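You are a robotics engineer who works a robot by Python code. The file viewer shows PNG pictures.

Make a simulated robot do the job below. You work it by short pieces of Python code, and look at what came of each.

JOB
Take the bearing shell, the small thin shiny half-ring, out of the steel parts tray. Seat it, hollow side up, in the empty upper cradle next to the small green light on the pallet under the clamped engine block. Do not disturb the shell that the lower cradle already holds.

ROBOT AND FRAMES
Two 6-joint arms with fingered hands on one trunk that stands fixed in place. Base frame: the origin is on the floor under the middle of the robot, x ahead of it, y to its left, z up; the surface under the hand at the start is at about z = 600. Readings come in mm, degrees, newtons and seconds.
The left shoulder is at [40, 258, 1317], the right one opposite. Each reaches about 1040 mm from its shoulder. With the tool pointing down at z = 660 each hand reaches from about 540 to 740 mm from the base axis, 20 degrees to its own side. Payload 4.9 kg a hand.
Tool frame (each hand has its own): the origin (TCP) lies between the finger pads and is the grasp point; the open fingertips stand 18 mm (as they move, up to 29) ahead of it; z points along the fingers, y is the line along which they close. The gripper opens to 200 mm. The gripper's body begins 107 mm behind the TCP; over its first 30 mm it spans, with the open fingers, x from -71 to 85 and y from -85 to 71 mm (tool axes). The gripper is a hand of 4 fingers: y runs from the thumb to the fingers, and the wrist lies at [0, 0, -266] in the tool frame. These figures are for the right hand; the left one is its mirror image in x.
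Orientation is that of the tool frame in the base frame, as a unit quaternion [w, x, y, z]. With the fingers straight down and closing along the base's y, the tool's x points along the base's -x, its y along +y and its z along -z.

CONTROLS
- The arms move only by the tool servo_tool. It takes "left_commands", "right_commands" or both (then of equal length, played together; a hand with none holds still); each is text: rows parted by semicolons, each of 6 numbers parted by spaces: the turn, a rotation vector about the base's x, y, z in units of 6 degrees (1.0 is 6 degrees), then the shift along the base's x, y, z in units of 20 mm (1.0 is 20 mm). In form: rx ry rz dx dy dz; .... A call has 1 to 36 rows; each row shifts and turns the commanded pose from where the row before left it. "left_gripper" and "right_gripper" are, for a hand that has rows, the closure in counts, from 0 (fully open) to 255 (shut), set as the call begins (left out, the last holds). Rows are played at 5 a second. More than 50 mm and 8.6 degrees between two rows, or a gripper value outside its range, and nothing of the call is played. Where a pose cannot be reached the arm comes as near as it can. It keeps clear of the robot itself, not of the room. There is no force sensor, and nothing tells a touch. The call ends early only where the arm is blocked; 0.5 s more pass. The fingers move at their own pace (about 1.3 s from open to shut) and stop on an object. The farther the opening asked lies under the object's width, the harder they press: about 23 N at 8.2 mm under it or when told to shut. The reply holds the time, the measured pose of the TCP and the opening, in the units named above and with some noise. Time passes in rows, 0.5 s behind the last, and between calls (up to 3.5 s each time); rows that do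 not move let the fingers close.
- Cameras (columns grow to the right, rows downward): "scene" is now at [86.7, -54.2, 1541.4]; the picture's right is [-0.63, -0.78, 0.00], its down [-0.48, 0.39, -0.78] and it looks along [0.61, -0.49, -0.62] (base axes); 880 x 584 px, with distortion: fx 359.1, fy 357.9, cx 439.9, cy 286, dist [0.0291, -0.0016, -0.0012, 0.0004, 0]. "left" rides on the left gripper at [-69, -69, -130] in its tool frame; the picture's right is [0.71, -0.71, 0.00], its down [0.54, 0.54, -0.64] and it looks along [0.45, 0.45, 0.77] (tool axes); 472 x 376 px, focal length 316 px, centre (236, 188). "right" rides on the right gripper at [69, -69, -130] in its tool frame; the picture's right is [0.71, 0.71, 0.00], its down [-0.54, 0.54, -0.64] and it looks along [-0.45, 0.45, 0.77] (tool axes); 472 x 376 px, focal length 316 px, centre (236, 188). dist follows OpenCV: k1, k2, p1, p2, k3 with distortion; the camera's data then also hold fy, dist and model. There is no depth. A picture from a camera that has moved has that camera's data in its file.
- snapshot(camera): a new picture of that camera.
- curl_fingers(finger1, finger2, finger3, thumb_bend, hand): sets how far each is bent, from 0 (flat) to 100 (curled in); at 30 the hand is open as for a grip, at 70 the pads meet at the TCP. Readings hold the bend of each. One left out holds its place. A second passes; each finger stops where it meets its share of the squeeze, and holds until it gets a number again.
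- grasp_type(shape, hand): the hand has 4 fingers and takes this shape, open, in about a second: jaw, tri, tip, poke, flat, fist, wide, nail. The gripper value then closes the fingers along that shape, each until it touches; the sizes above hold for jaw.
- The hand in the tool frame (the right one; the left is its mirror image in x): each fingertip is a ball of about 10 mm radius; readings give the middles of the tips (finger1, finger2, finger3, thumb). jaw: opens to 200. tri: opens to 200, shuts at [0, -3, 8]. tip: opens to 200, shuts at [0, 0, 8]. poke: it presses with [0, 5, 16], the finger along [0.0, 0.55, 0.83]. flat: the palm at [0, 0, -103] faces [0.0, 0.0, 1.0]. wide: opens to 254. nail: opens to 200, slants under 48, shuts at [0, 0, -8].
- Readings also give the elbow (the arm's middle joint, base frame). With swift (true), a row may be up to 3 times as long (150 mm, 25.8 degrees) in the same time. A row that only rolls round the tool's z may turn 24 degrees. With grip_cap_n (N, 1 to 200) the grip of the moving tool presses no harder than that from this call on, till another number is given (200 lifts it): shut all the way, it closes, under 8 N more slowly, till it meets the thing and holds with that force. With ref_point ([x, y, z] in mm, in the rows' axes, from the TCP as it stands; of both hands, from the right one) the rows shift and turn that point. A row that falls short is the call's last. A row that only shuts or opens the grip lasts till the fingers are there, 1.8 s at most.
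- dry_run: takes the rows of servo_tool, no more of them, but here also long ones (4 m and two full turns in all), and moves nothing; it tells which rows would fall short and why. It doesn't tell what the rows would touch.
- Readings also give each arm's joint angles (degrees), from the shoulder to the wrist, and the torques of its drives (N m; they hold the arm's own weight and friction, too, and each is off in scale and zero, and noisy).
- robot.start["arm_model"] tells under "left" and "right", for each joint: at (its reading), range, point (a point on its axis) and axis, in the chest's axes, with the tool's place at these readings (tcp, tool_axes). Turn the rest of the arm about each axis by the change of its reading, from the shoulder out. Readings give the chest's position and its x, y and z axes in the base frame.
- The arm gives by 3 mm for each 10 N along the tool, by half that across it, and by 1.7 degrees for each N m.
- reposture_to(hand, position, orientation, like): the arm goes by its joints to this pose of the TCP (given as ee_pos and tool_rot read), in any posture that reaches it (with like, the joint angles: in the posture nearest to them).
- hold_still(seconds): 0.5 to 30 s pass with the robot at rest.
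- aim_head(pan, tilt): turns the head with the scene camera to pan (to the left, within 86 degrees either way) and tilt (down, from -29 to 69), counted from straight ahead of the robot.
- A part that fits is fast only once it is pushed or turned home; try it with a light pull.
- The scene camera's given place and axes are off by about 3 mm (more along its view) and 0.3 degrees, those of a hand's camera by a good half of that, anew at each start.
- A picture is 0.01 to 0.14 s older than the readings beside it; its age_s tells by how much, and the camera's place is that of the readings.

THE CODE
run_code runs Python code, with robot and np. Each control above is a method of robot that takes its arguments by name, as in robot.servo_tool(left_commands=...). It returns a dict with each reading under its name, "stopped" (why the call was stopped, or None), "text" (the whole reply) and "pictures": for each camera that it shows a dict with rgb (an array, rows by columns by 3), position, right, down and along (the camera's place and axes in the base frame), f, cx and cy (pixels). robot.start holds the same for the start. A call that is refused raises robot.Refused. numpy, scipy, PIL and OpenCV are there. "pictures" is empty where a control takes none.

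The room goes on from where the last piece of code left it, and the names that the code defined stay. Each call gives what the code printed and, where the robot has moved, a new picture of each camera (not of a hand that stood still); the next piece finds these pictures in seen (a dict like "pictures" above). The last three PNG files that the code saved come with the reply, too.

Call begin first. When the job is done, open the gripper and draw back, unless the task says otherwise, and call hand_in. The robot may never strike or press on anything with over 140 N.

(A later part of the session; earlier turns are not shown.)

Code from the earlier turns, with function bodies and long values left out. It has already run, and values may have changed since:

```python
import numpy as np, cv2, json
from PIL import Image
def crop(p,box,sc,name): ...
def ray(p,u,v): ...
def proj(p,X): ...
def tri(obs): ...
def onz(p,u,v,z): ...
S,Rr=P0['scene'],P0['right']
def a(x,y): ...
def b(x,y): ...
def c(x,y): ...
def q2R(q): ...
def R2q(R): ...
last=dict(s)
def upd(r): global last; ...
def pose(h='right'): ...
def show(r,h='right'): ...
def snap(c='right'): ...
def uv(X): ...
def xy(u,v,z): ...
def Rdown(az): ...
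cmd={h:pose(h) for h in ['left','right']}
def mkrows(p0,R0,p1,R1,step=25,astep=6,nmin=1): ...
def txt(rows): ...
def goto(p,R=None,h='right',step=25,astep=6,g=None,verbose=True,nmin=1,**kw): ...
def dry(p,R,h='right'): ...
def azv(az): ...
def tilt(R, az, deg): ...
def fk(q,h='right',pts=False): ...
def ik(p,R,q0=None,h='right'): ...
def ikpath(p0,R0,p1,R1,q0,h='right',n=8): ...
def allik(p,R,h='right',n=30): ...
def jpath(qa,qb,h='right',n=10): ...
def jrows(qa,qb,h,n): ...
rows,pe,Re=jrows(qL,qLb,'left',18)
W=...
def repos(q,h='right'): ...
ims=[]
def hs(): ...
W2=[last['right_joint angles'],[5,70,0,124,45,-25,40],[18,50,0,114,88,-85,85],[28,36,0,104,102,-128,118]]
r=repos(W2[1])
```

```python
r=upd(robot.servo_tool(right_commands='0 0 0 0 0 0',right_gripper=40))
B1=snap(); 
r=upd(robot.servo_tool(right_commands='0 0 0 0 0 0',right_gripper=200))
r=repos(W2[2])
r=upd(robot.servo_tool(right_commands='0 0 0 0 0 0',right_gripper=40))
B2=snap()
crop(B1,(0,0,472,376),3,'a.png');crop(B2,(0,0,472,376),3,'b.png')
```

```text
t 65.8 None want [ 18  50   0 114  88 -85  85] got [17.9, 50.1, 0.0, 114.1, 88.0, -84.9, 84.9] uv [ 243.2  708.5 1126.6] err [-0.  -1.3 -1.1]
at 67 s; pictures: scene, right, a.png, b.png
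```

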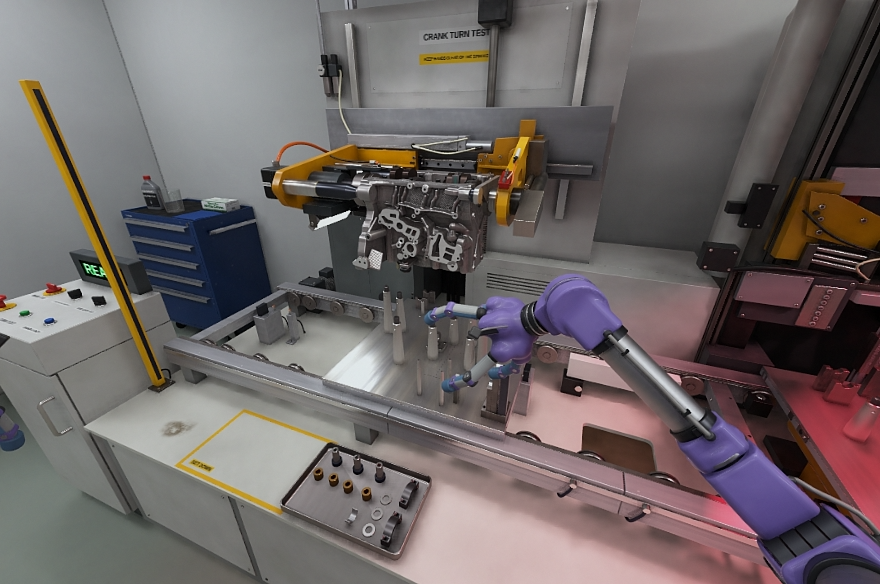

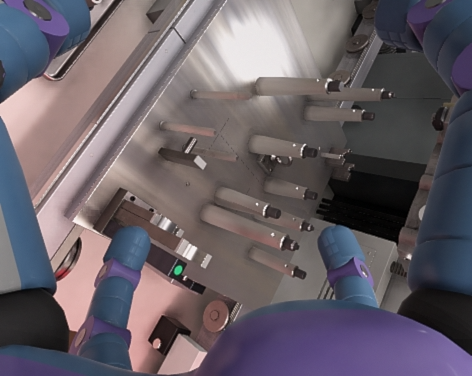

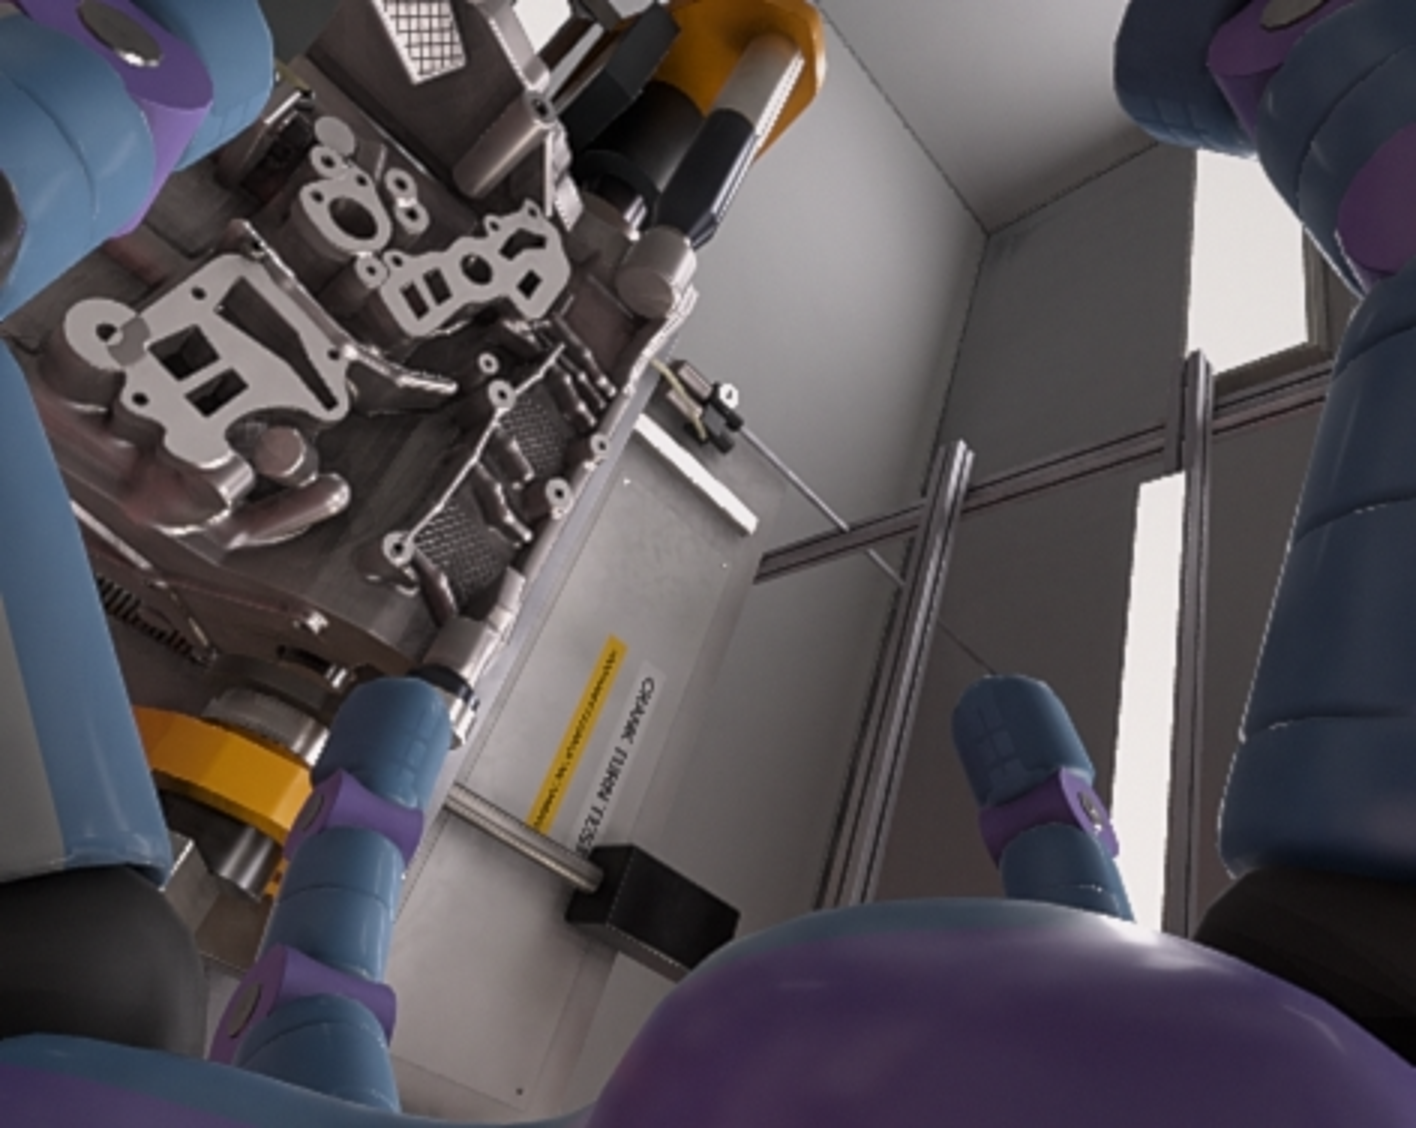

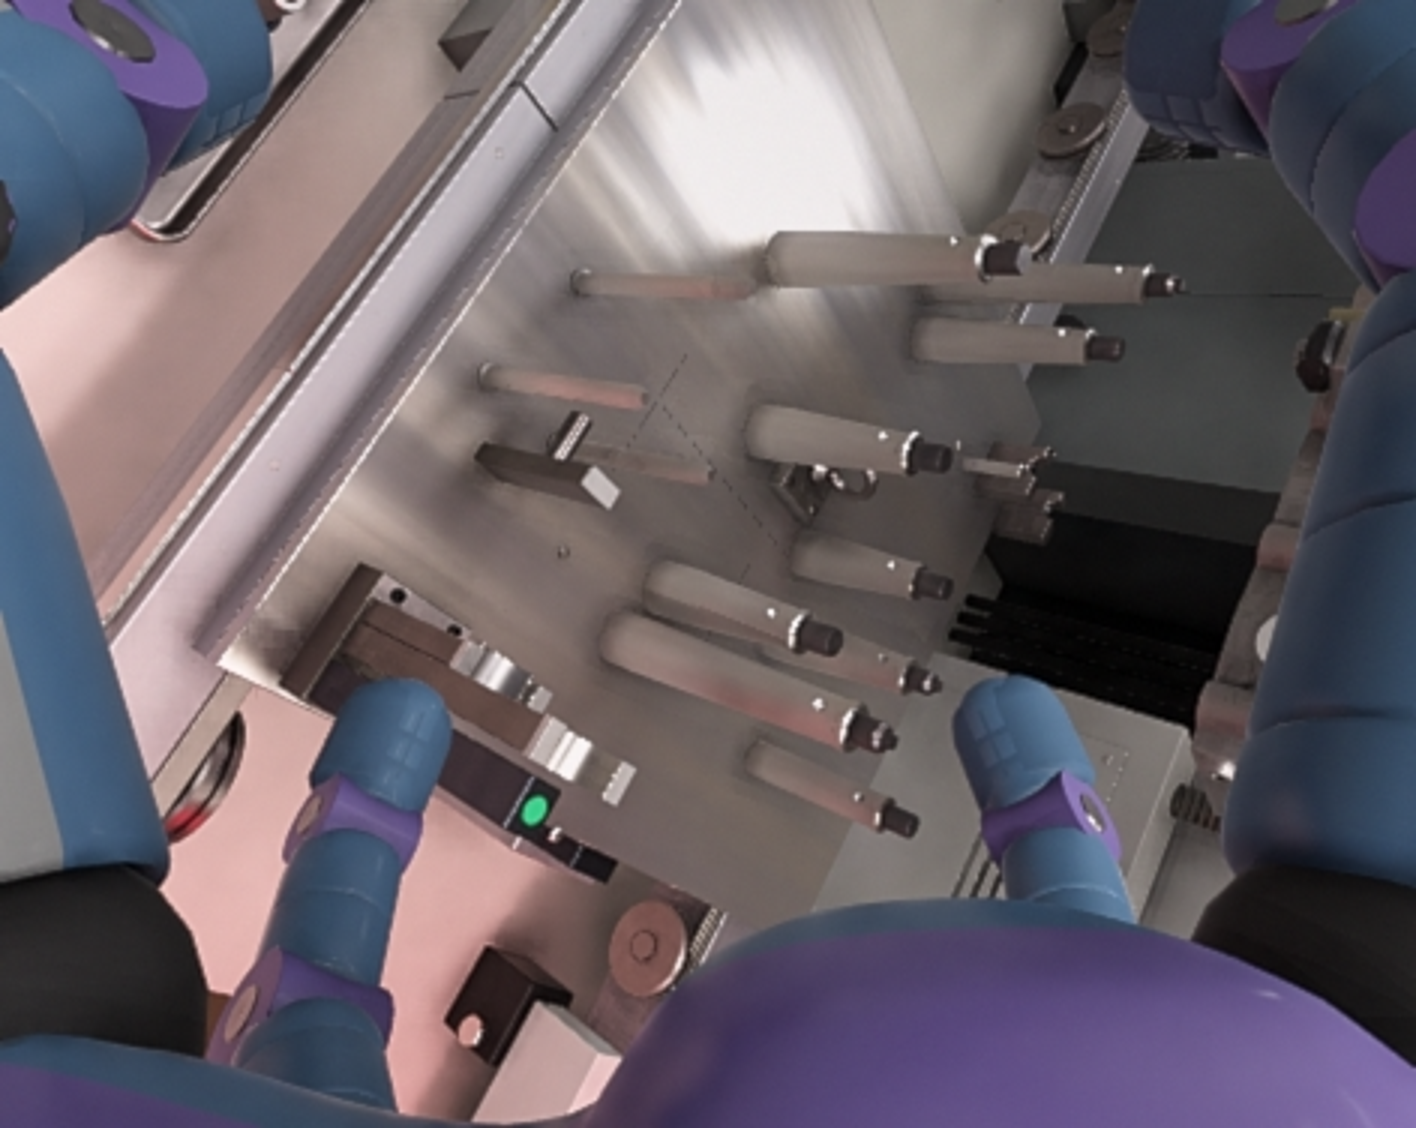

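```python
def sb(x,y):return (S,200+x/4,y/4)
def T(*o):
    X,e=tri(list(o)); return uv(X),e
print('ring',T(sb(630,687),(B1,108/3,332/3)))
print('boss',T(sb(599,443),(B1,398/3,548/3)))
print('top boss',T(sb(434,312),(B1,556/3,497/3)))
print('tall pin',T(sb(797,900),(B2,890/3,740/3)))
print('pin',T(sb(751,962),(B2,835/3,640/3)))
print('green',T(b(573,412),c(283,541),(B2,534/3,810/3)))
print('far horn',T(b(537,367),c(187,612),(B2,617/3,783/3)))
print('near horn',T(b(518,429),c(330,577),(B2,543/3,740/3)))
print('low near horn',T(b(492,541),(B2,466/3,655/3)))
RW=tilt(Rdown(-47),43,27)
print(RW.as_matrix().round(2))
p0,R0=cmd['right']
print(ikpath(p0,R0,xy(200,800,1090),RW,last['right_joint angles']))
print(dry(xy(200,800,1090),RW))
```

```text
ring (array([ 394.4, 1046.3, 1159.2]), [3.9, 3.9])
boss (array([ 389.2, 1041.8, 1317.1]), [3.9, 3.9])
top boss (array([ 484.7, 1052.4, 1383.1]), [3.6, 3.6])
tall pin (array([ 329.3, 1213. ,  908.6]), [1.9, 1.9])
pin (array([ 276.7,  876. , 1051.1]), [5.5, 5.5])
green (array([175. , 862.6, 978. ]), [4.1, 0.7, 3.6])
far horn (array([199.5, 905.7, 970.5]), [4.1, 0.8, 3.6])
near horn (array([199.2, 856.8, 970.6]), [4.0, 1.4, 3.8])
low near horn (array([214.1, 855. , 904.6]), [4.5, 4.5])
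[[ 0.65  0.68  0.33]
 [ 0.61 -0.73  0.31]
 [ 0.45  0.   -0.89]]
(array([  42.5,   36.1,    0. ,   81.7,  103.4, -134.7,  100.5]), 0)
every row is in reach
right fingertips at the last pose, as now bent (base frame): [[756.0, -389.0, 1126.0], [759.0, -515.0, 1083.0], [633.0, -503.0, 1040.0], [630.0, -377.0, 1083.0]]
at 67 s; pictures: scene
```

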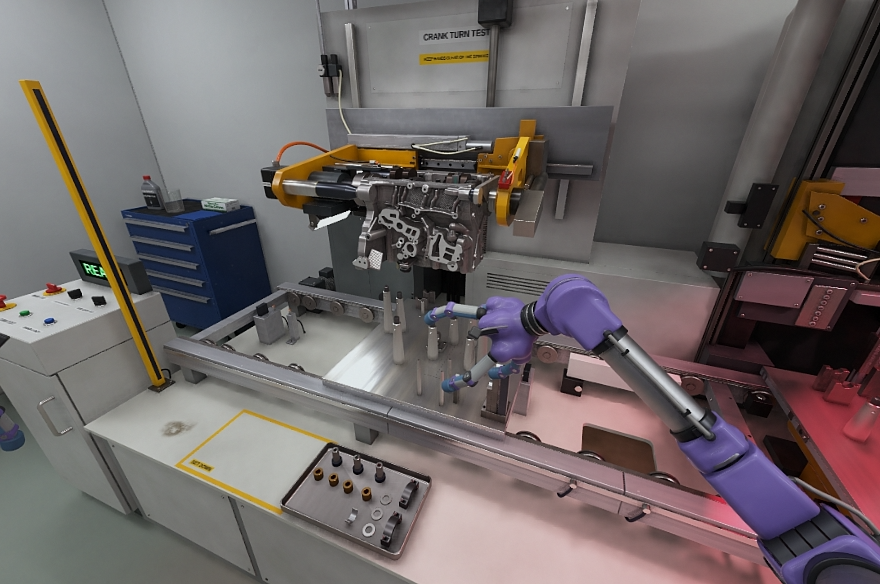

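```python
goto(xy(200,800,1090),RW)
C1=snap()
goto(xy(197,880,1060),RW)
C2=snap()
def zoom(p,X,half,sc,name=None,marks=None):
    c=proj(p,X)[0]; x0,y0=int(c[0])-half,int(c[1])-half
    im=Image.fromarray(p['rgb']).crop((x0,y0,x0+2*half,y0+2*half)).resize((2*half*sc,2*half*sc),Image.BICUBIC)
    im=np.array(im)
    if marks is not None:
        for M in marks:
            for m in proj(p,M): cv2.circle(im,(int(round((m[0]-x0)*sc)),int(round((m[1]-y0)*sc))),2,(255,255,0),-1)
    if name: Image.fromarray(im).save(name); print(name,'origin',x0,y0,'scale',sc)
    return im
CR=xy(199,881,965)
zoom(C1,CR,60,8,'a.png');zoom(C2,CR,70,8,'b.png')
```

```text
right t 68.6 at [ 692.3 -448.6 1089.1] uv [ 200.4  800.2 1089.1] err [ 0.4  0.1 -0.9] [ 0.58 -0.01 -0.02] gap 167.5 q [42.5, 36.3, 0.0, 81.5, 103.9, -134.4, 100.4]
right t 69.9 at [ 744.  -509.9 1059.1] uv [ 196.4  880.3 1059.1] err [-0.2 -0.7 -0.9] [0.14 0.33 0.14] gap 167.5 q [52.5, 33.7, 0.0, 59.5, 90.1, -125.6, 80.6]
a.png origin 193 122 scale 8
b.png origin 131 63 scale 8
at 70 s; pictures: scene, right, a.png, b.png
```

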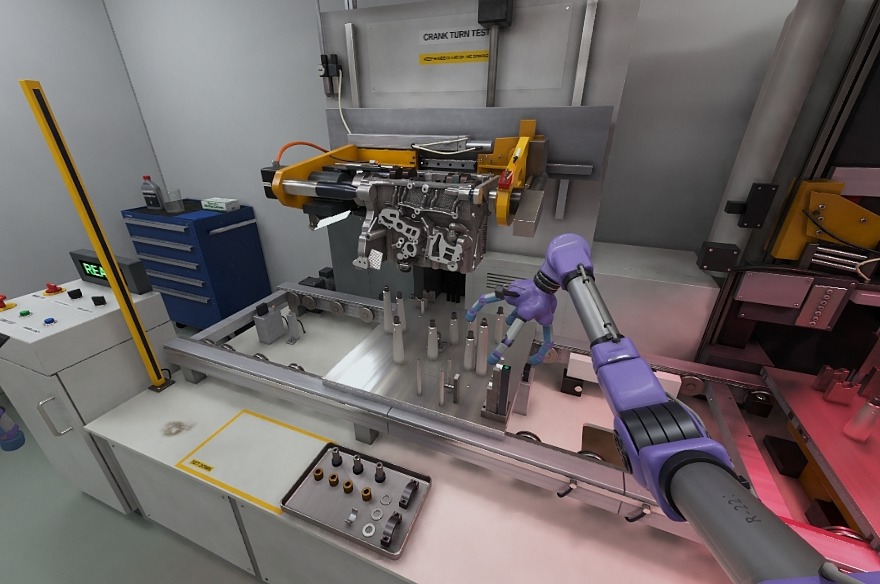

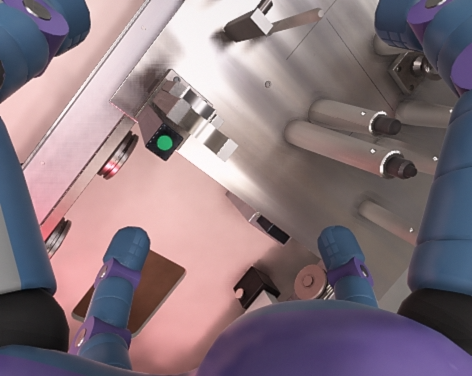

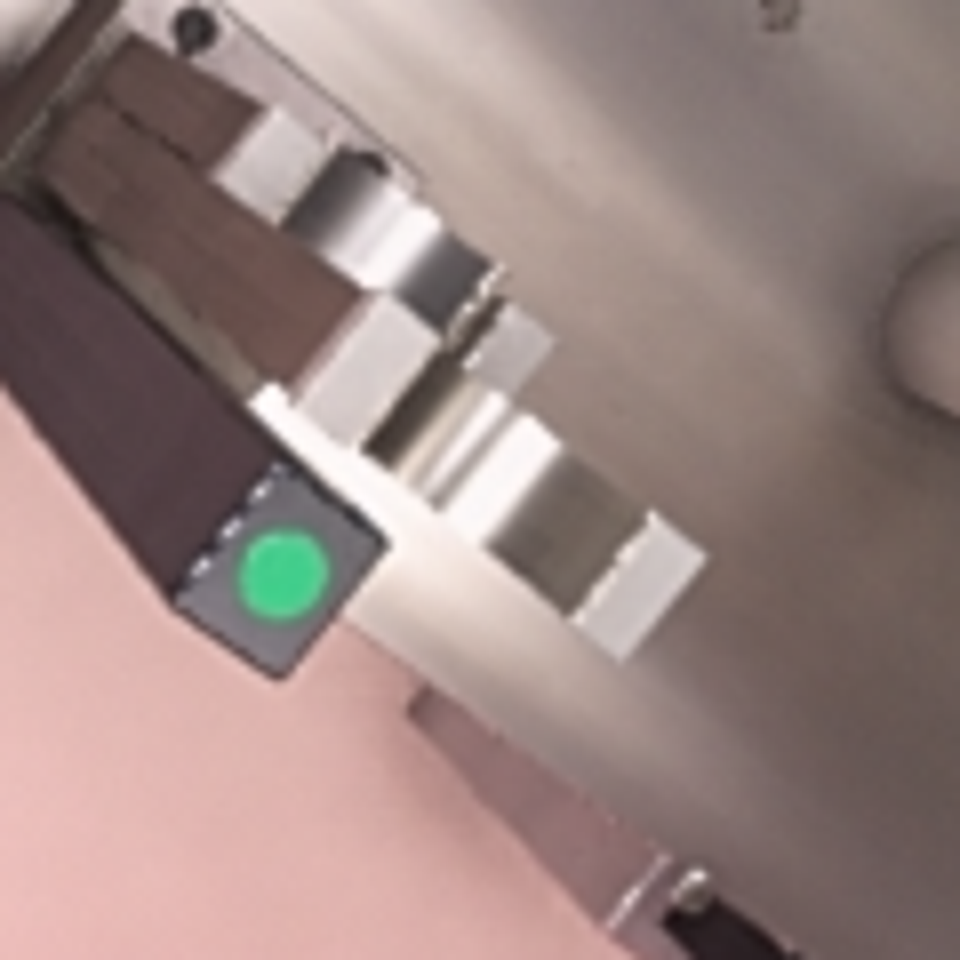

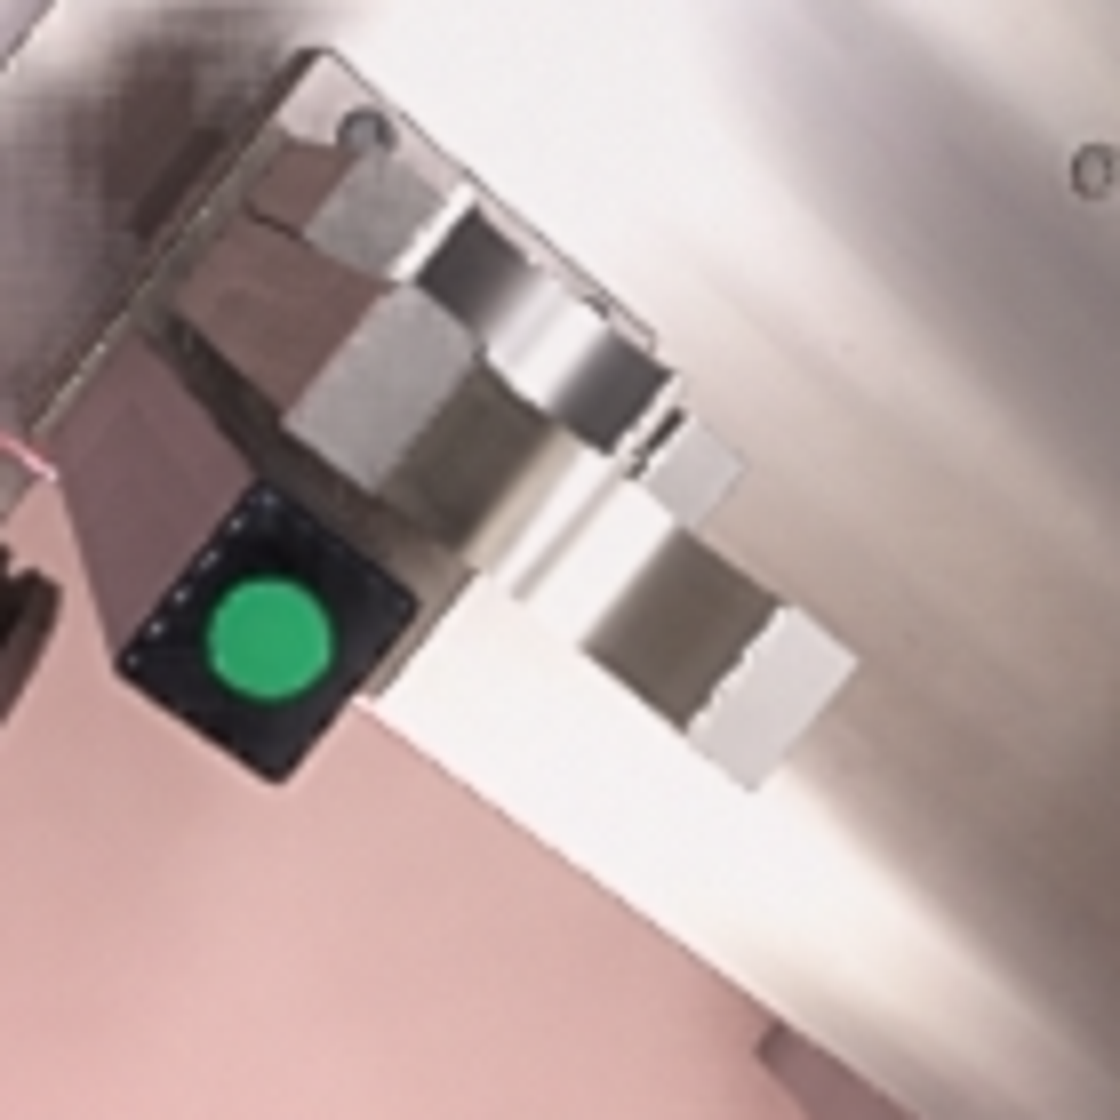

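```python
goto(xy(270,850,1050),RW)
C3=snap()
goto(xy(120,850,1050),RW)
C4=snap()
goto(xy(197,850,1020),RW)
C5=snap()
zoom(C3,CR,70,8,'a.png');zoom(C4,CR,70,8,'b.png');zoom(C5,CR,70,8,'c.png')
```

```text
right t 71.1 at [ 777.4 -439.5 1050.1] uv [ 268.8  851.6 1050.1] err [ 0.2 -2.   0.1] [-0.1   0.11 -0.05] gap 167.5 q [53.9, 25.8, 0.0, 59.7, 81.9, -123.3, 82.8]
right t 72.7 at [ 668.1 -540.6 1048.7] uv [ 119.9  851.  1048.7] err [ 0.6 -0.8 -1.3] [-0.06  0.01 -0.06] gap 167.5 q [37.8, 45.8, 0.0, 75.0, 104.5, -123.7, 85.2]
right t 73.9 at [ 724.6 -488.2 1020.9] uv [ 197.   851.2 1020.9] err [ 0.8 -0.9  0.9] [ 0.    0.15 -0.03] gap 167.5 q [43.9, 34.4, 0.0, 67.8, 91.2, -122.1, 82.2]
a.png origin 102 159 scale 8
b.png origin 222 13 scale 8
c.png origin 172 100 scale 8
at 74 s; pictures: scene, right, a.png, b.png, c.png
```

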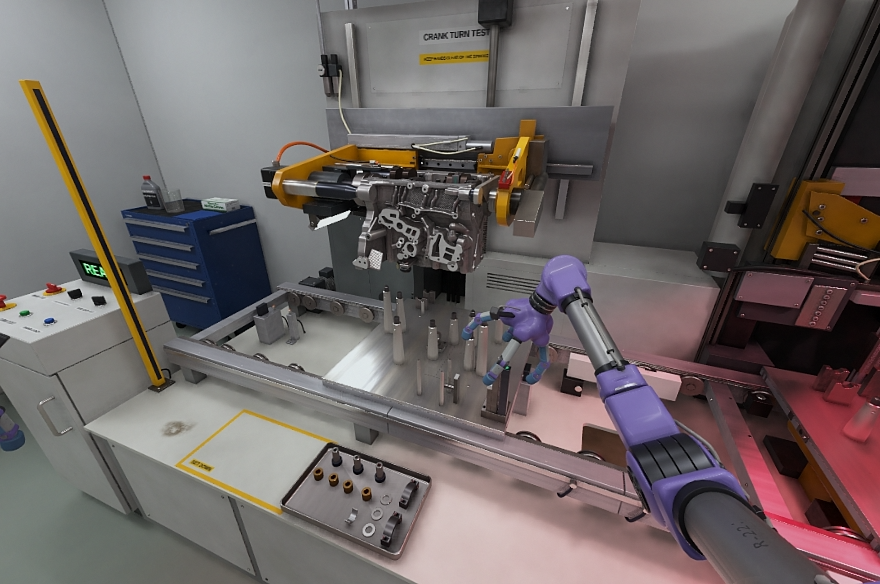

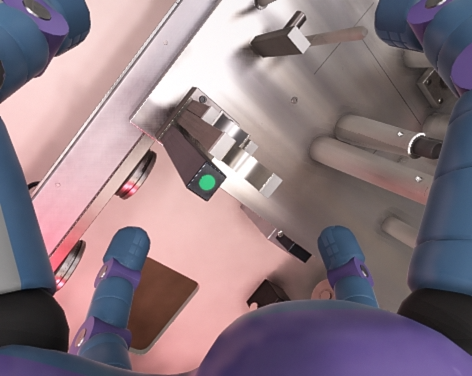

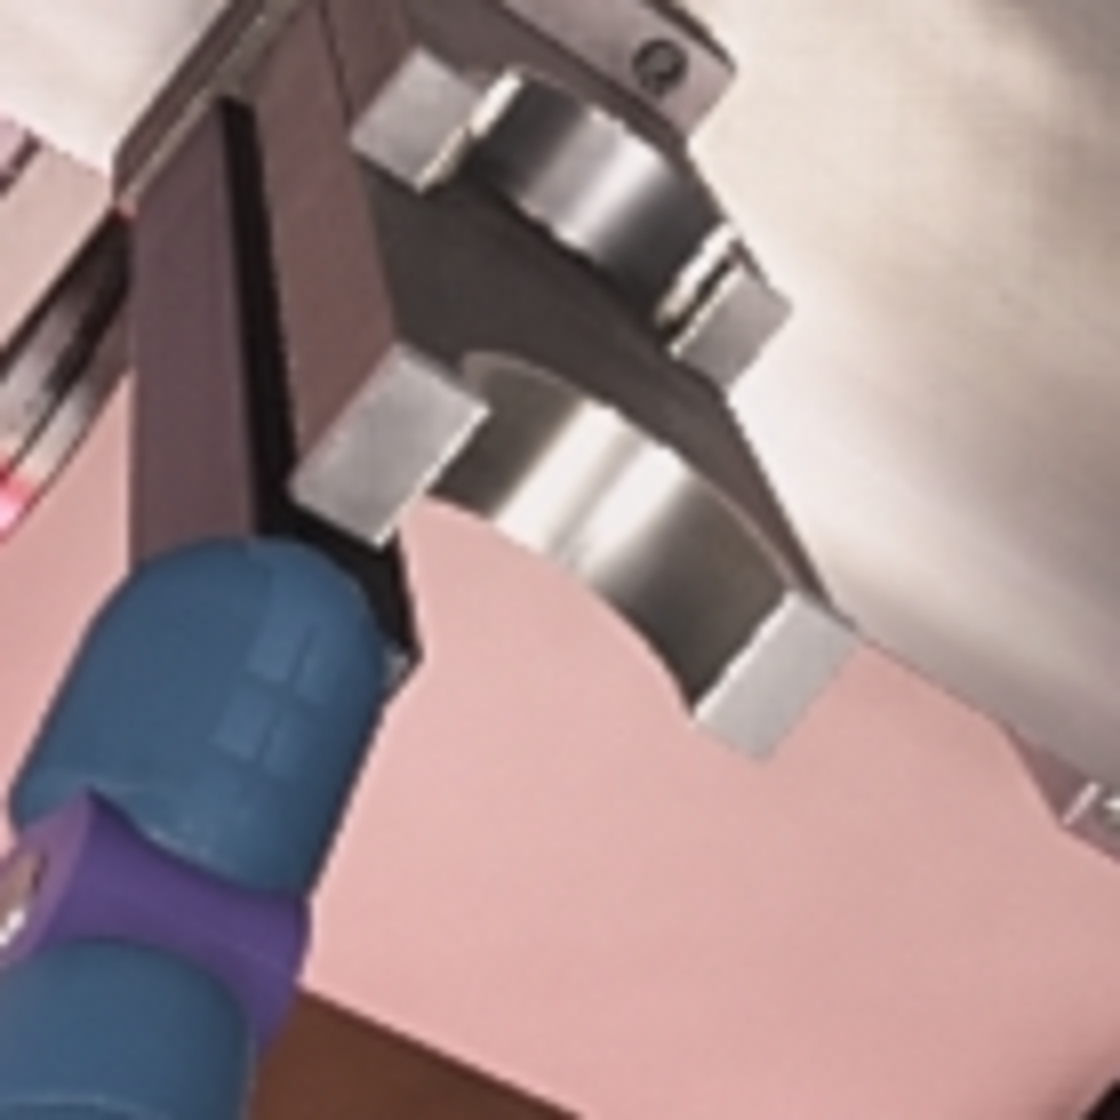

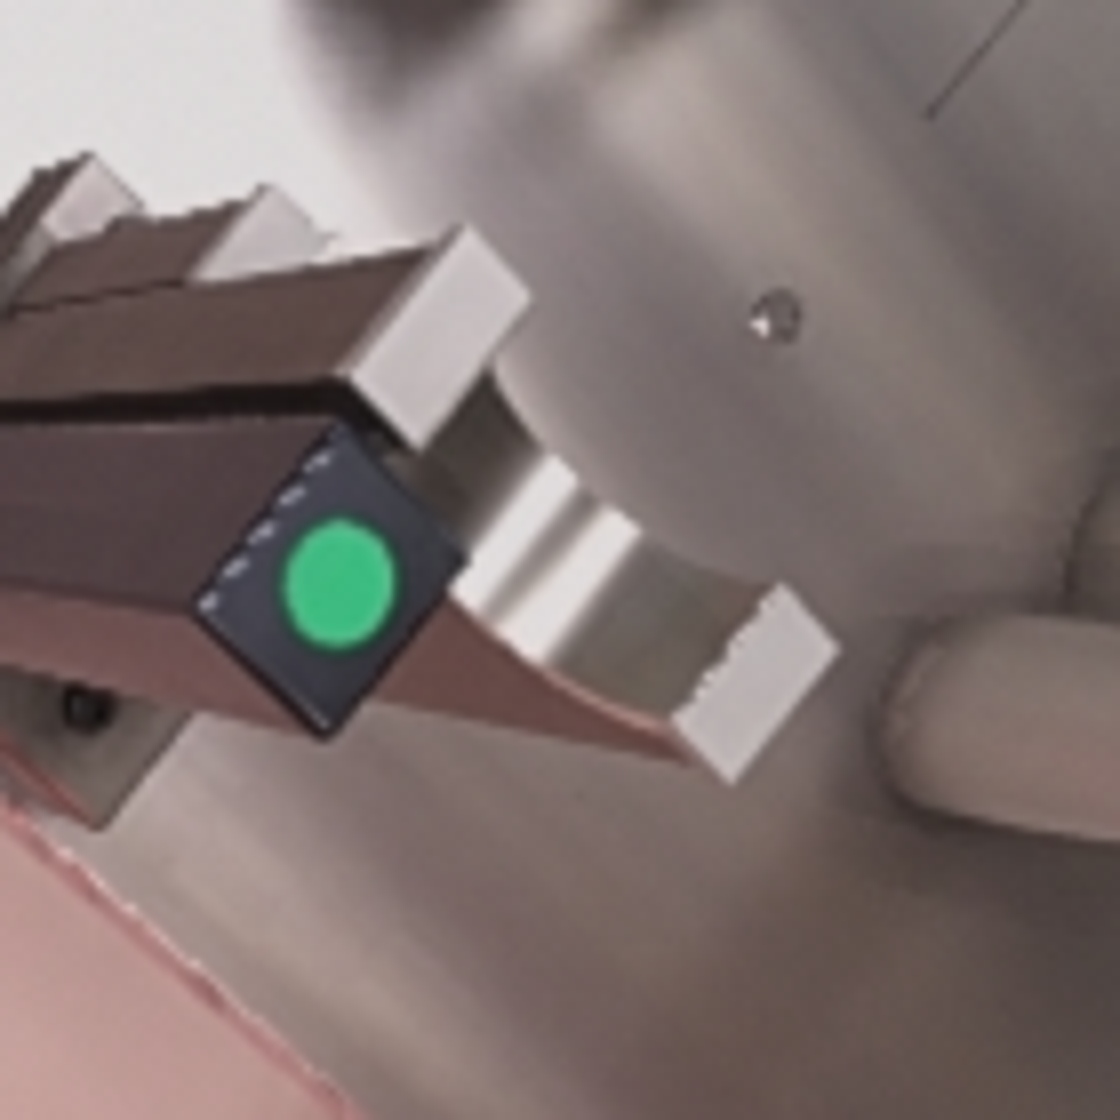

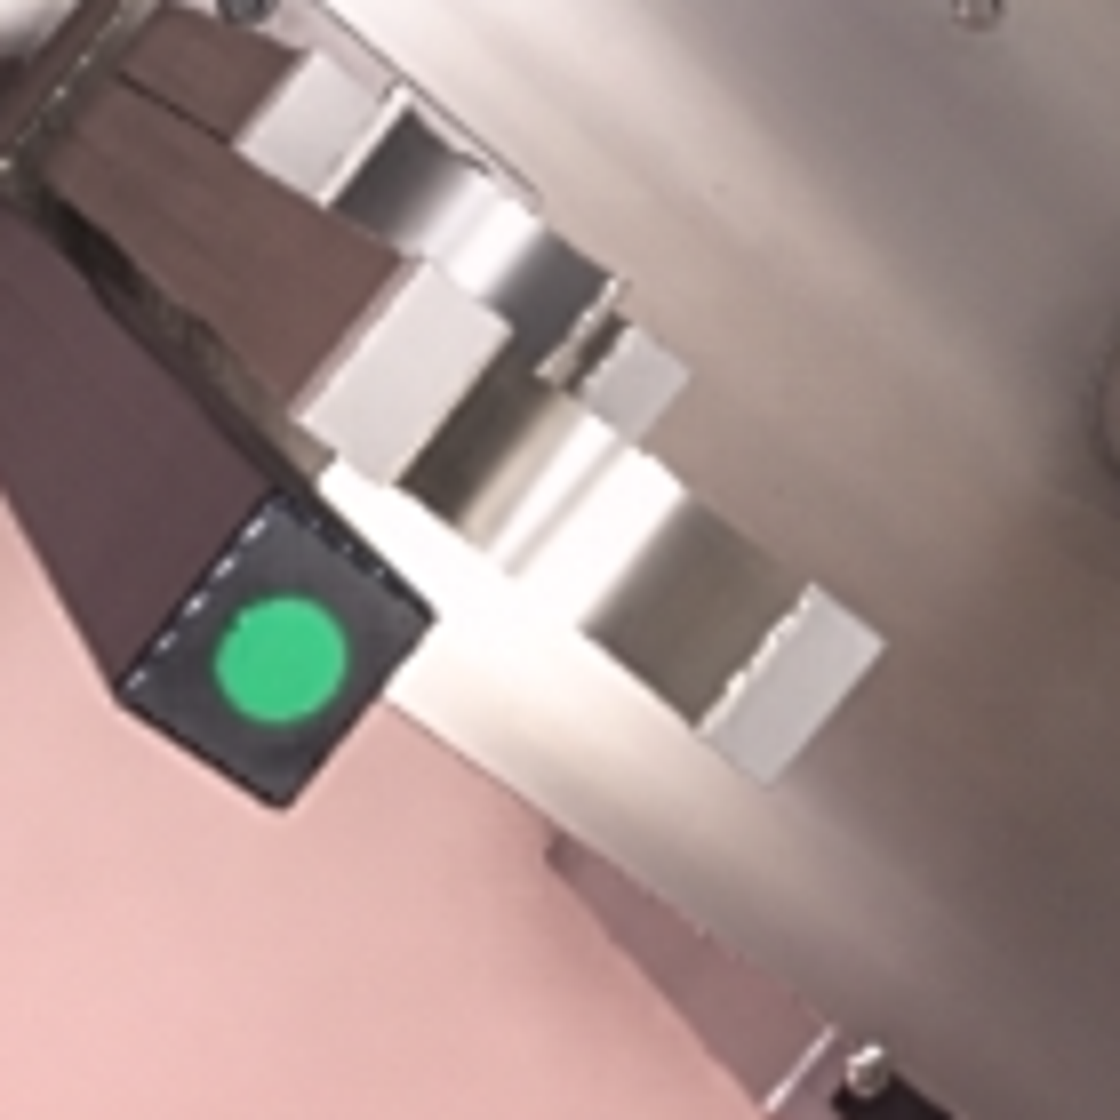

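```python
org={1:(C1,193,122),2:(C2,131,63),3:(C3,102,159),4:(C4,222,13),5:(C5,172,100)}
def o(k,x,y): p,x0,y0=org[k]; return (p,x0+x/8,y0+y/8)
obs={'NO+':{1:(378,292),2:(400,285),3:(400,344),4:(467,226),5:(425,260)},
'NI+':{1:(440,342),2:(482,348),3:(489,407),4:(531,295),5:(512,328)},
'NI-':{1:(352,448),2:(370,492),3:(378,546),4:(417,448),5:(385,487)},
'NO-':{1:(293,408),2:(285,430),3:(291,494),4:(349,376),5:(298,420)},
'FI+':{1:(652,511),2:(790,603),3:(795,590),4:(780,585),5:(815,582)},
'FO+':{1:(707,555),2:(858,660),3:(861,636),4:(840,648),5:(887,643)},
'FO-':{1:(620,661),2:(752,793),3:(760,764),4:(732,784),5:(765,788)},
'FI-':{1:(572,620),2:(688,735),3:(692,717),4:(672,720),5:(698,732)},
'G':{1:(283,574),2:(269,639),4:(340,584),5:(281,660)},
'Gc':{1:(390,543),2:(419,603),4:(470,556),5:(438,615)},
'lsN+':{2:(466,188),3:(513,72),5:(402,90)},'lsN-':{2:(398,278),3:(472,135),5:(328,200)},
'lsF+':{1:(498,268),2:(678,375),3:(730,232),5:(618,283)},'lsF-':{1:(447,340),2:(612,460),3:(665,318),5:(545,378)},
'lNO+':{1:(275,107),3:(418,46),4:(268,185),5:(313,48)},'lFO+':{1:(555,342),2:(745,467),3:(793,303),5:(688,375)},
'lNO-':{1:(217,178),2:(305,235),3:(352,138),4:(190,277),5:(237,147)}}
CP={}
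for k,d in obs.items():
    X,e=tri([o(i,*v) for i,v in d.items()]); CP[k]=X; print(k,uv(X),e)
```

```text
NO+ [210.2 851.  970.8] [1.6, 0.9, 0.8, 1.1, 0.6]
NI+ [210.2 860.  972.6] [1.6, 0.6, 1.2, 1.6, 0.8]
NI- [193.6 860.1 972.7] [0.9, 0.5, 0.9, 1.1, 0.8]
NO- [193.3 850.8 972.5] [1.3, 0.7, 0.6, 1.0, 1.0]
FI+ [210.9 898.9 970.9] [1.5, 0.8, 0.9, 1.3, 0.8]
FO+ [210.9 907.8 972.5] [1.3, 0.7, 0.7, 1.2, 0.7]
FO- [193.8 907.9 972.6] [1.3, 0.7, 0.8, 1.2, 0.7]
FI- [194.1 898.9 971.7] [1.3, 0.8, 0.6, 1.4, 0.5]
G [177.7 859.1 981.2] [1.0, 0.8, 0.8, 0.8]
Gc [188.2 867.7 980.1] [1.3, 0.8, 1.0, 0.8]
lsN+ [227.1 862.8 897.2] [0.3, 0.3, 0.5]
lsN- [214.4 867.  883.3] [1.5, 1.1, 1.0]
lsF+ [226.5 896.5 898.3] [1.4, 0.4, 1.0, 1.0]
lsF- [213.  896.1 900.5] [1.0, 0.5, 1.0, 0.8]
lNO+ [223.2 850.5 903.2] [1.9, 0.8, 0.8, 0.7]
lFO+ [223.6 909.8 900.2] [1.4, 0.1, 0.2, 1.1]
lNO- [210.1 850.8 902.6] [1.4, 0.4, 0.7, 1.4, 0.8]
at 74 s; pictures: none, as the robot has not moved
```

```python
def look(c='right',w=0.7):
    upd(robot.hold_still(seconds=w)); return snap(c)
C5b=look()
goto(xy(197,800,1080),RW)
print(dry(xy(400,580,960),RW))
goto(xy(400,580,960),RW)
print(dry(xy(483,560,730),RW))
```

```text
right t 75.8 at [ 691.5 -449.9 1079.5] uv [ 198.9  800.6 1079.5] err [ 1.8  0.8 -0.5] [-0.1   0.11 -0.05] gap 167.5 q [41.4, 36.4, 0.0, 81.9, 102.2, -133.0, 99.1]
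every row is in reach
right fingertips at the last pose, as now bent (base frame): [[752.0, -92.0, 996.0], [755.0, -218.0, 953.0], [630.0, -206.0, 911.0], [627.0, -80.0, 953.0]]
right t 78.8 at [ 688.3 -153.2  961.1] uv [398.9 581.5 961.1] err [ 0.2 -1.8  1.1] [-0.04  0.26 -0.02] gap 167.5 q [29.1, -3.5, 0.0, 93.9, 60.4, -127.9, 99.7]
every row is in reach
right fingertips at the last pose, as now bent (base frame): [[799.0, -22.0, 766.0], [802.0, -147.0, 723.0], [677.0, -136.0, 681.0], [674.0, -10.0, 724.0]]
at 79 s; pictures: scene, right
```

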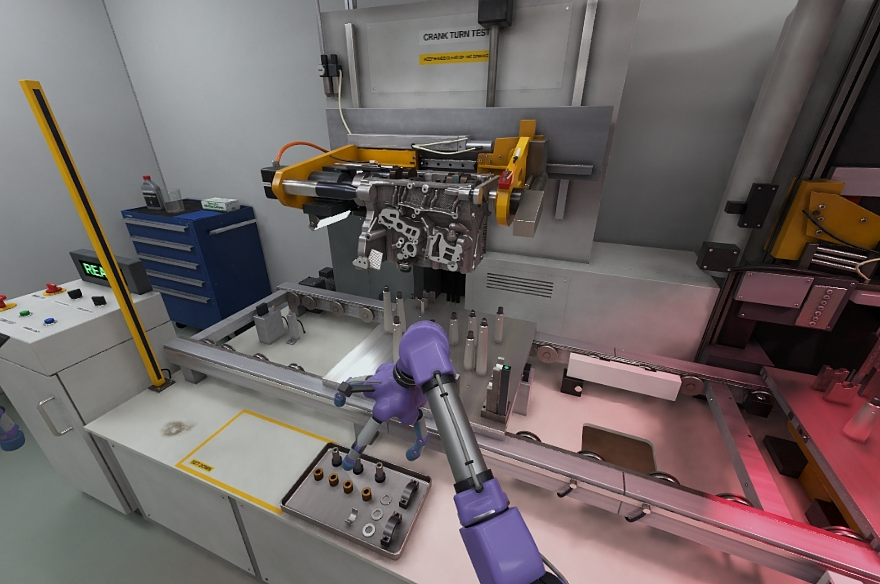

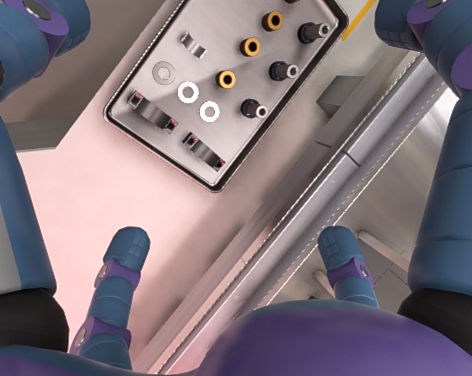

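```python
r=upd(robot.grasp_type(shape='tip',hand='right'))
r=upd(robot.curl_fingers(hand='right',finger1=0,finger2=40,finger3=100,thumb_bend=40)); show(r)
r=upd(robot.hold_still(seconds=6)); show(r)
r=upd(robot.hold_still(seconds=2)); show(r)
goto(xy(483,560,730),RW)
show(last)
D1=look()
SH=xy(483.5,568.5,613)
zoom(D1,SH,50,10,'a.png')
r=upd(robot.aim_head(pan=-15,tilt=45))
```

```text
t 81.0 stopped None pos [688.5, -153.2, 961.3] rot [-0.086, 0.905, 0.356, 0.216] gap 156.2 bend [11.0, 36.0, 34.0, 31.0]
  tips [[138.3, -0.4, -8.8], [0.5, 94.5, 9.2], [-97.2, 0.0, 16.2], [0.0, -99.8, 8.3]]
  q [29.1, -3.4, 0.0, 93.9, 60.6, -127.9, 99.7] elbow [248.3, -238.5, 1006.6] tau [29.46, -2.76, 1.58, 15.43, 0.68, 0.85, -0.04]
t 87.0 stopped None pos [688.5, -153.1, 961.4] rot [-0.086, 0.905, 0.356, 0.216] gap 150.1 bend [0.0, 40.0, 98.0, 42.0]
  tips [[139.0, 0.0, -10.2], [0.3, 85.8, 8.0], [27.8, 0.4, -52.4], [0.0, -84.5, 7.4]]
  q [29.1, -3.4, 0.0, 93.9, 60.6, -127.9, 99.7] elbow [248.3, -238.5, 1006.6] tau [29.2, -2.58, 1.62, 15.39, 0.75, 0.86, -0.05]
t 89.0 stopped None pos [688.5, -153.1, 961.4] rot [-0.086, 0.905, 0.356, 0.216] gap 150.1 bend [0.0, 40.0, 100.0, 42.0]
  tips [[139.0, 0.0, -10.2], [0.3, 85.8, 8.0], [26.0, 0.3, -56.4], [0.0, -84.5, 7.4]]
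  q [29.1, -3.4, 0.0, 93.9, 60.6, -127.9, 99.7] elbow [248.3, -238.5, 1006.6] tau [29.15, -2.73, 1.62, 15.55, 0.68, 0.85, -0.07]
right t 91.4 at [734.6 -81.9 731.3] uv [481.4 560.9 731.3] err [-0.6 -1.7  1.3] [-0.04  0.26 -0.02] gap 150.0 q [29.9, -8.9, 0.0, 57.9, 32.7, -79.9, 70.7]
t 91.4 stopped None pos [734.6, -81.9, 731.3] rot [-0.086, 0.905, 0.356, 0.215] gap 150.0 bend [0.0, 40.0, 100.0, 42.0]
  tips [[139.0, 0.0, -10.2], [0.3, 85.8, 8.0], [26.0, 0.3, -56.4], [0.0, -84.5, 7.4]]
  q [29.9, -8.9, 0.0, 57.9, 32.7, -79.9, 70.7] elbow [252.1, -197.8, 1014.6] tau [30.75, -7.45, 1.73, 17.06, 0.65, 0.78, -0.03]
a.png origin 150 85 scale 10
at 93 s; pictures: scene, right, a.png
```

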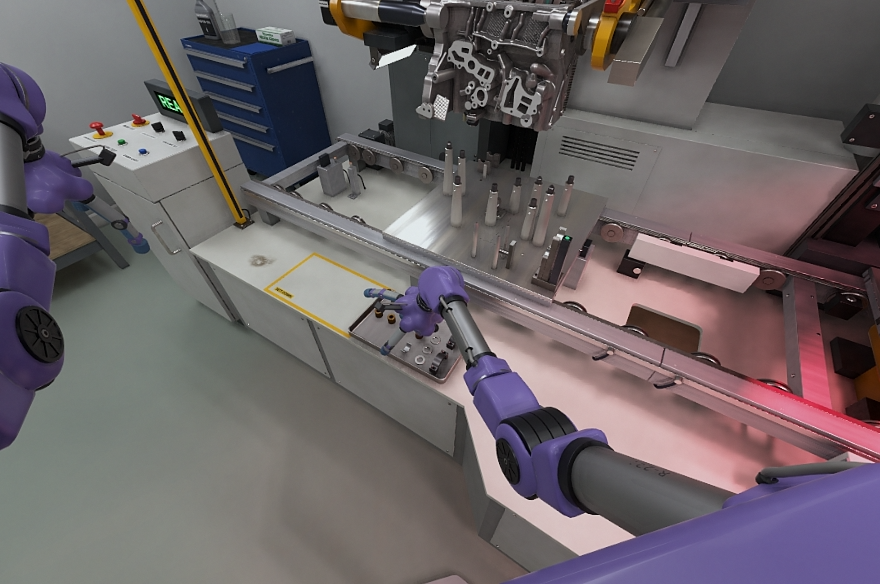

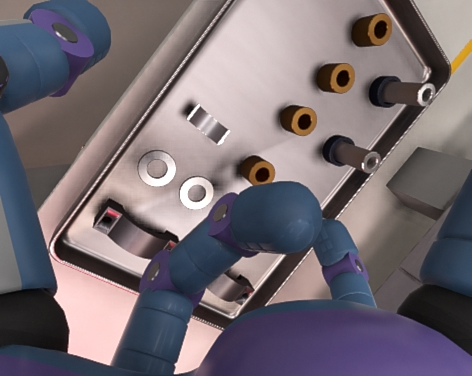

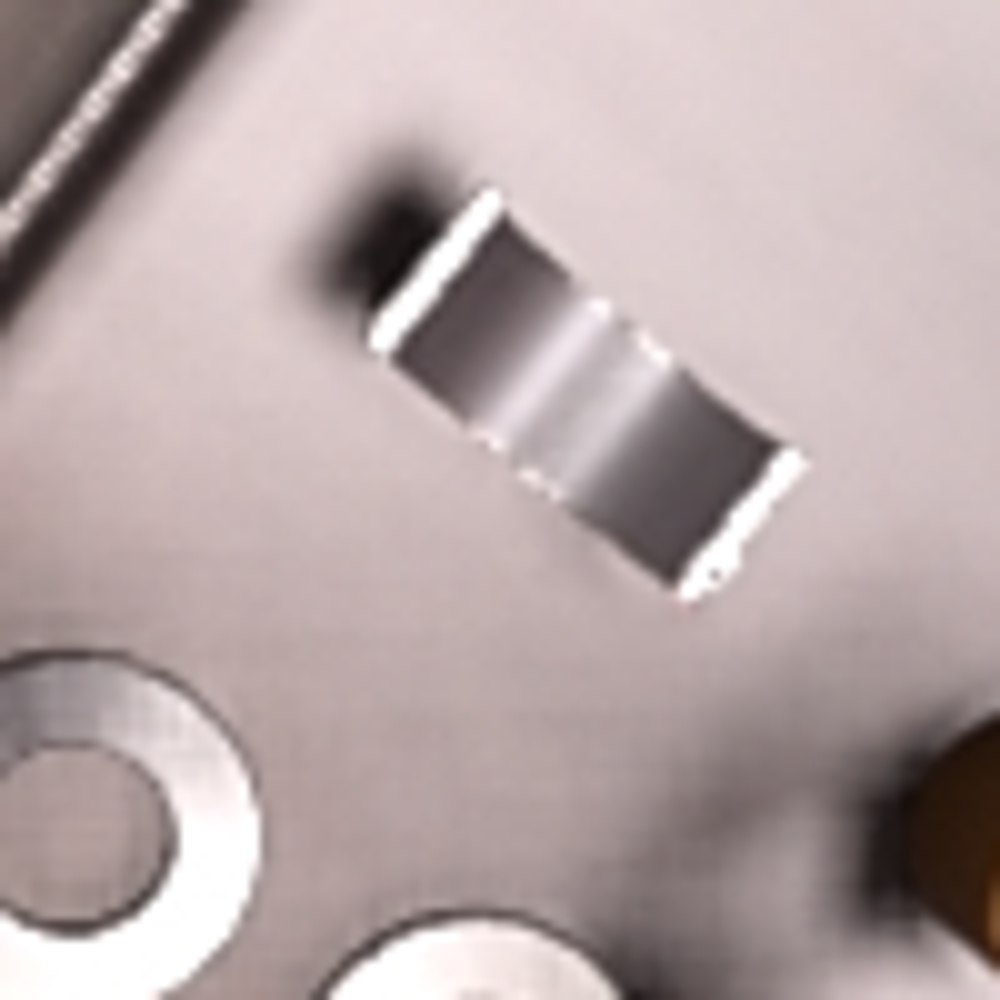

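```python
goto(xy(410,545,715),RW); D2=look()
print(dry(xy(535,565,715),tilt(Rdown(-47),43,30)))
goto(xy(535,565,715),tilt(Rdown(-47),43,30)); D3=look()
goto(xy(483,570,685),RW); D4=look()
zoom(D2,SH,50,10,'a.png');zoom(D3,SH,50,10,'b.png');zoom(D4,SH,50,10,'c.png')
```

```text
right t 94.4 at [ 669.6 -120.6  717.2] uv [407.5 544.9 717.2] err [-1.9 -1.6  2.2] [-0.03  0.02 -0.17] gap 150.0 q [17.6, -6.2, 0.0, 74.0, 37.1, -85.0, 70.7]
every row is in reach
right fingertips at the last pose, as now bent (base frame): [[862.0, 30.0, 794.0], [838.0, -109.0, 708.0], [773.0, -54.0, 778.0], [722.0, 15.0, 709.0]]
right t 96.8 at [775.5 -49.1 716.1] uv [533.7 564.8 716.1] err [-1.1 -0.8  1.1] [-0.15  0.05  0.08] gap 150.0 q [39.3, -9.7, 0.0, 39.3, 30.6, -65.4, 64.2]
right t 98.5 at [742.5 -87.6 685.9] uv [483.3 570.5 685.9] err [ 0.5 -0.1  0.9] [-0.03 -0.13  0.07] gap 150.0 q [33.4, -7.5, 0.0, 46.1, 31.7, -69.6, 64.6]
a.png origin 225 28 scale 10
b.png origin 107 143 scale 10
c.png origin 152 89 scale 10
at 99 s; pictures: scene, right, a.png, b.png, c.png
```

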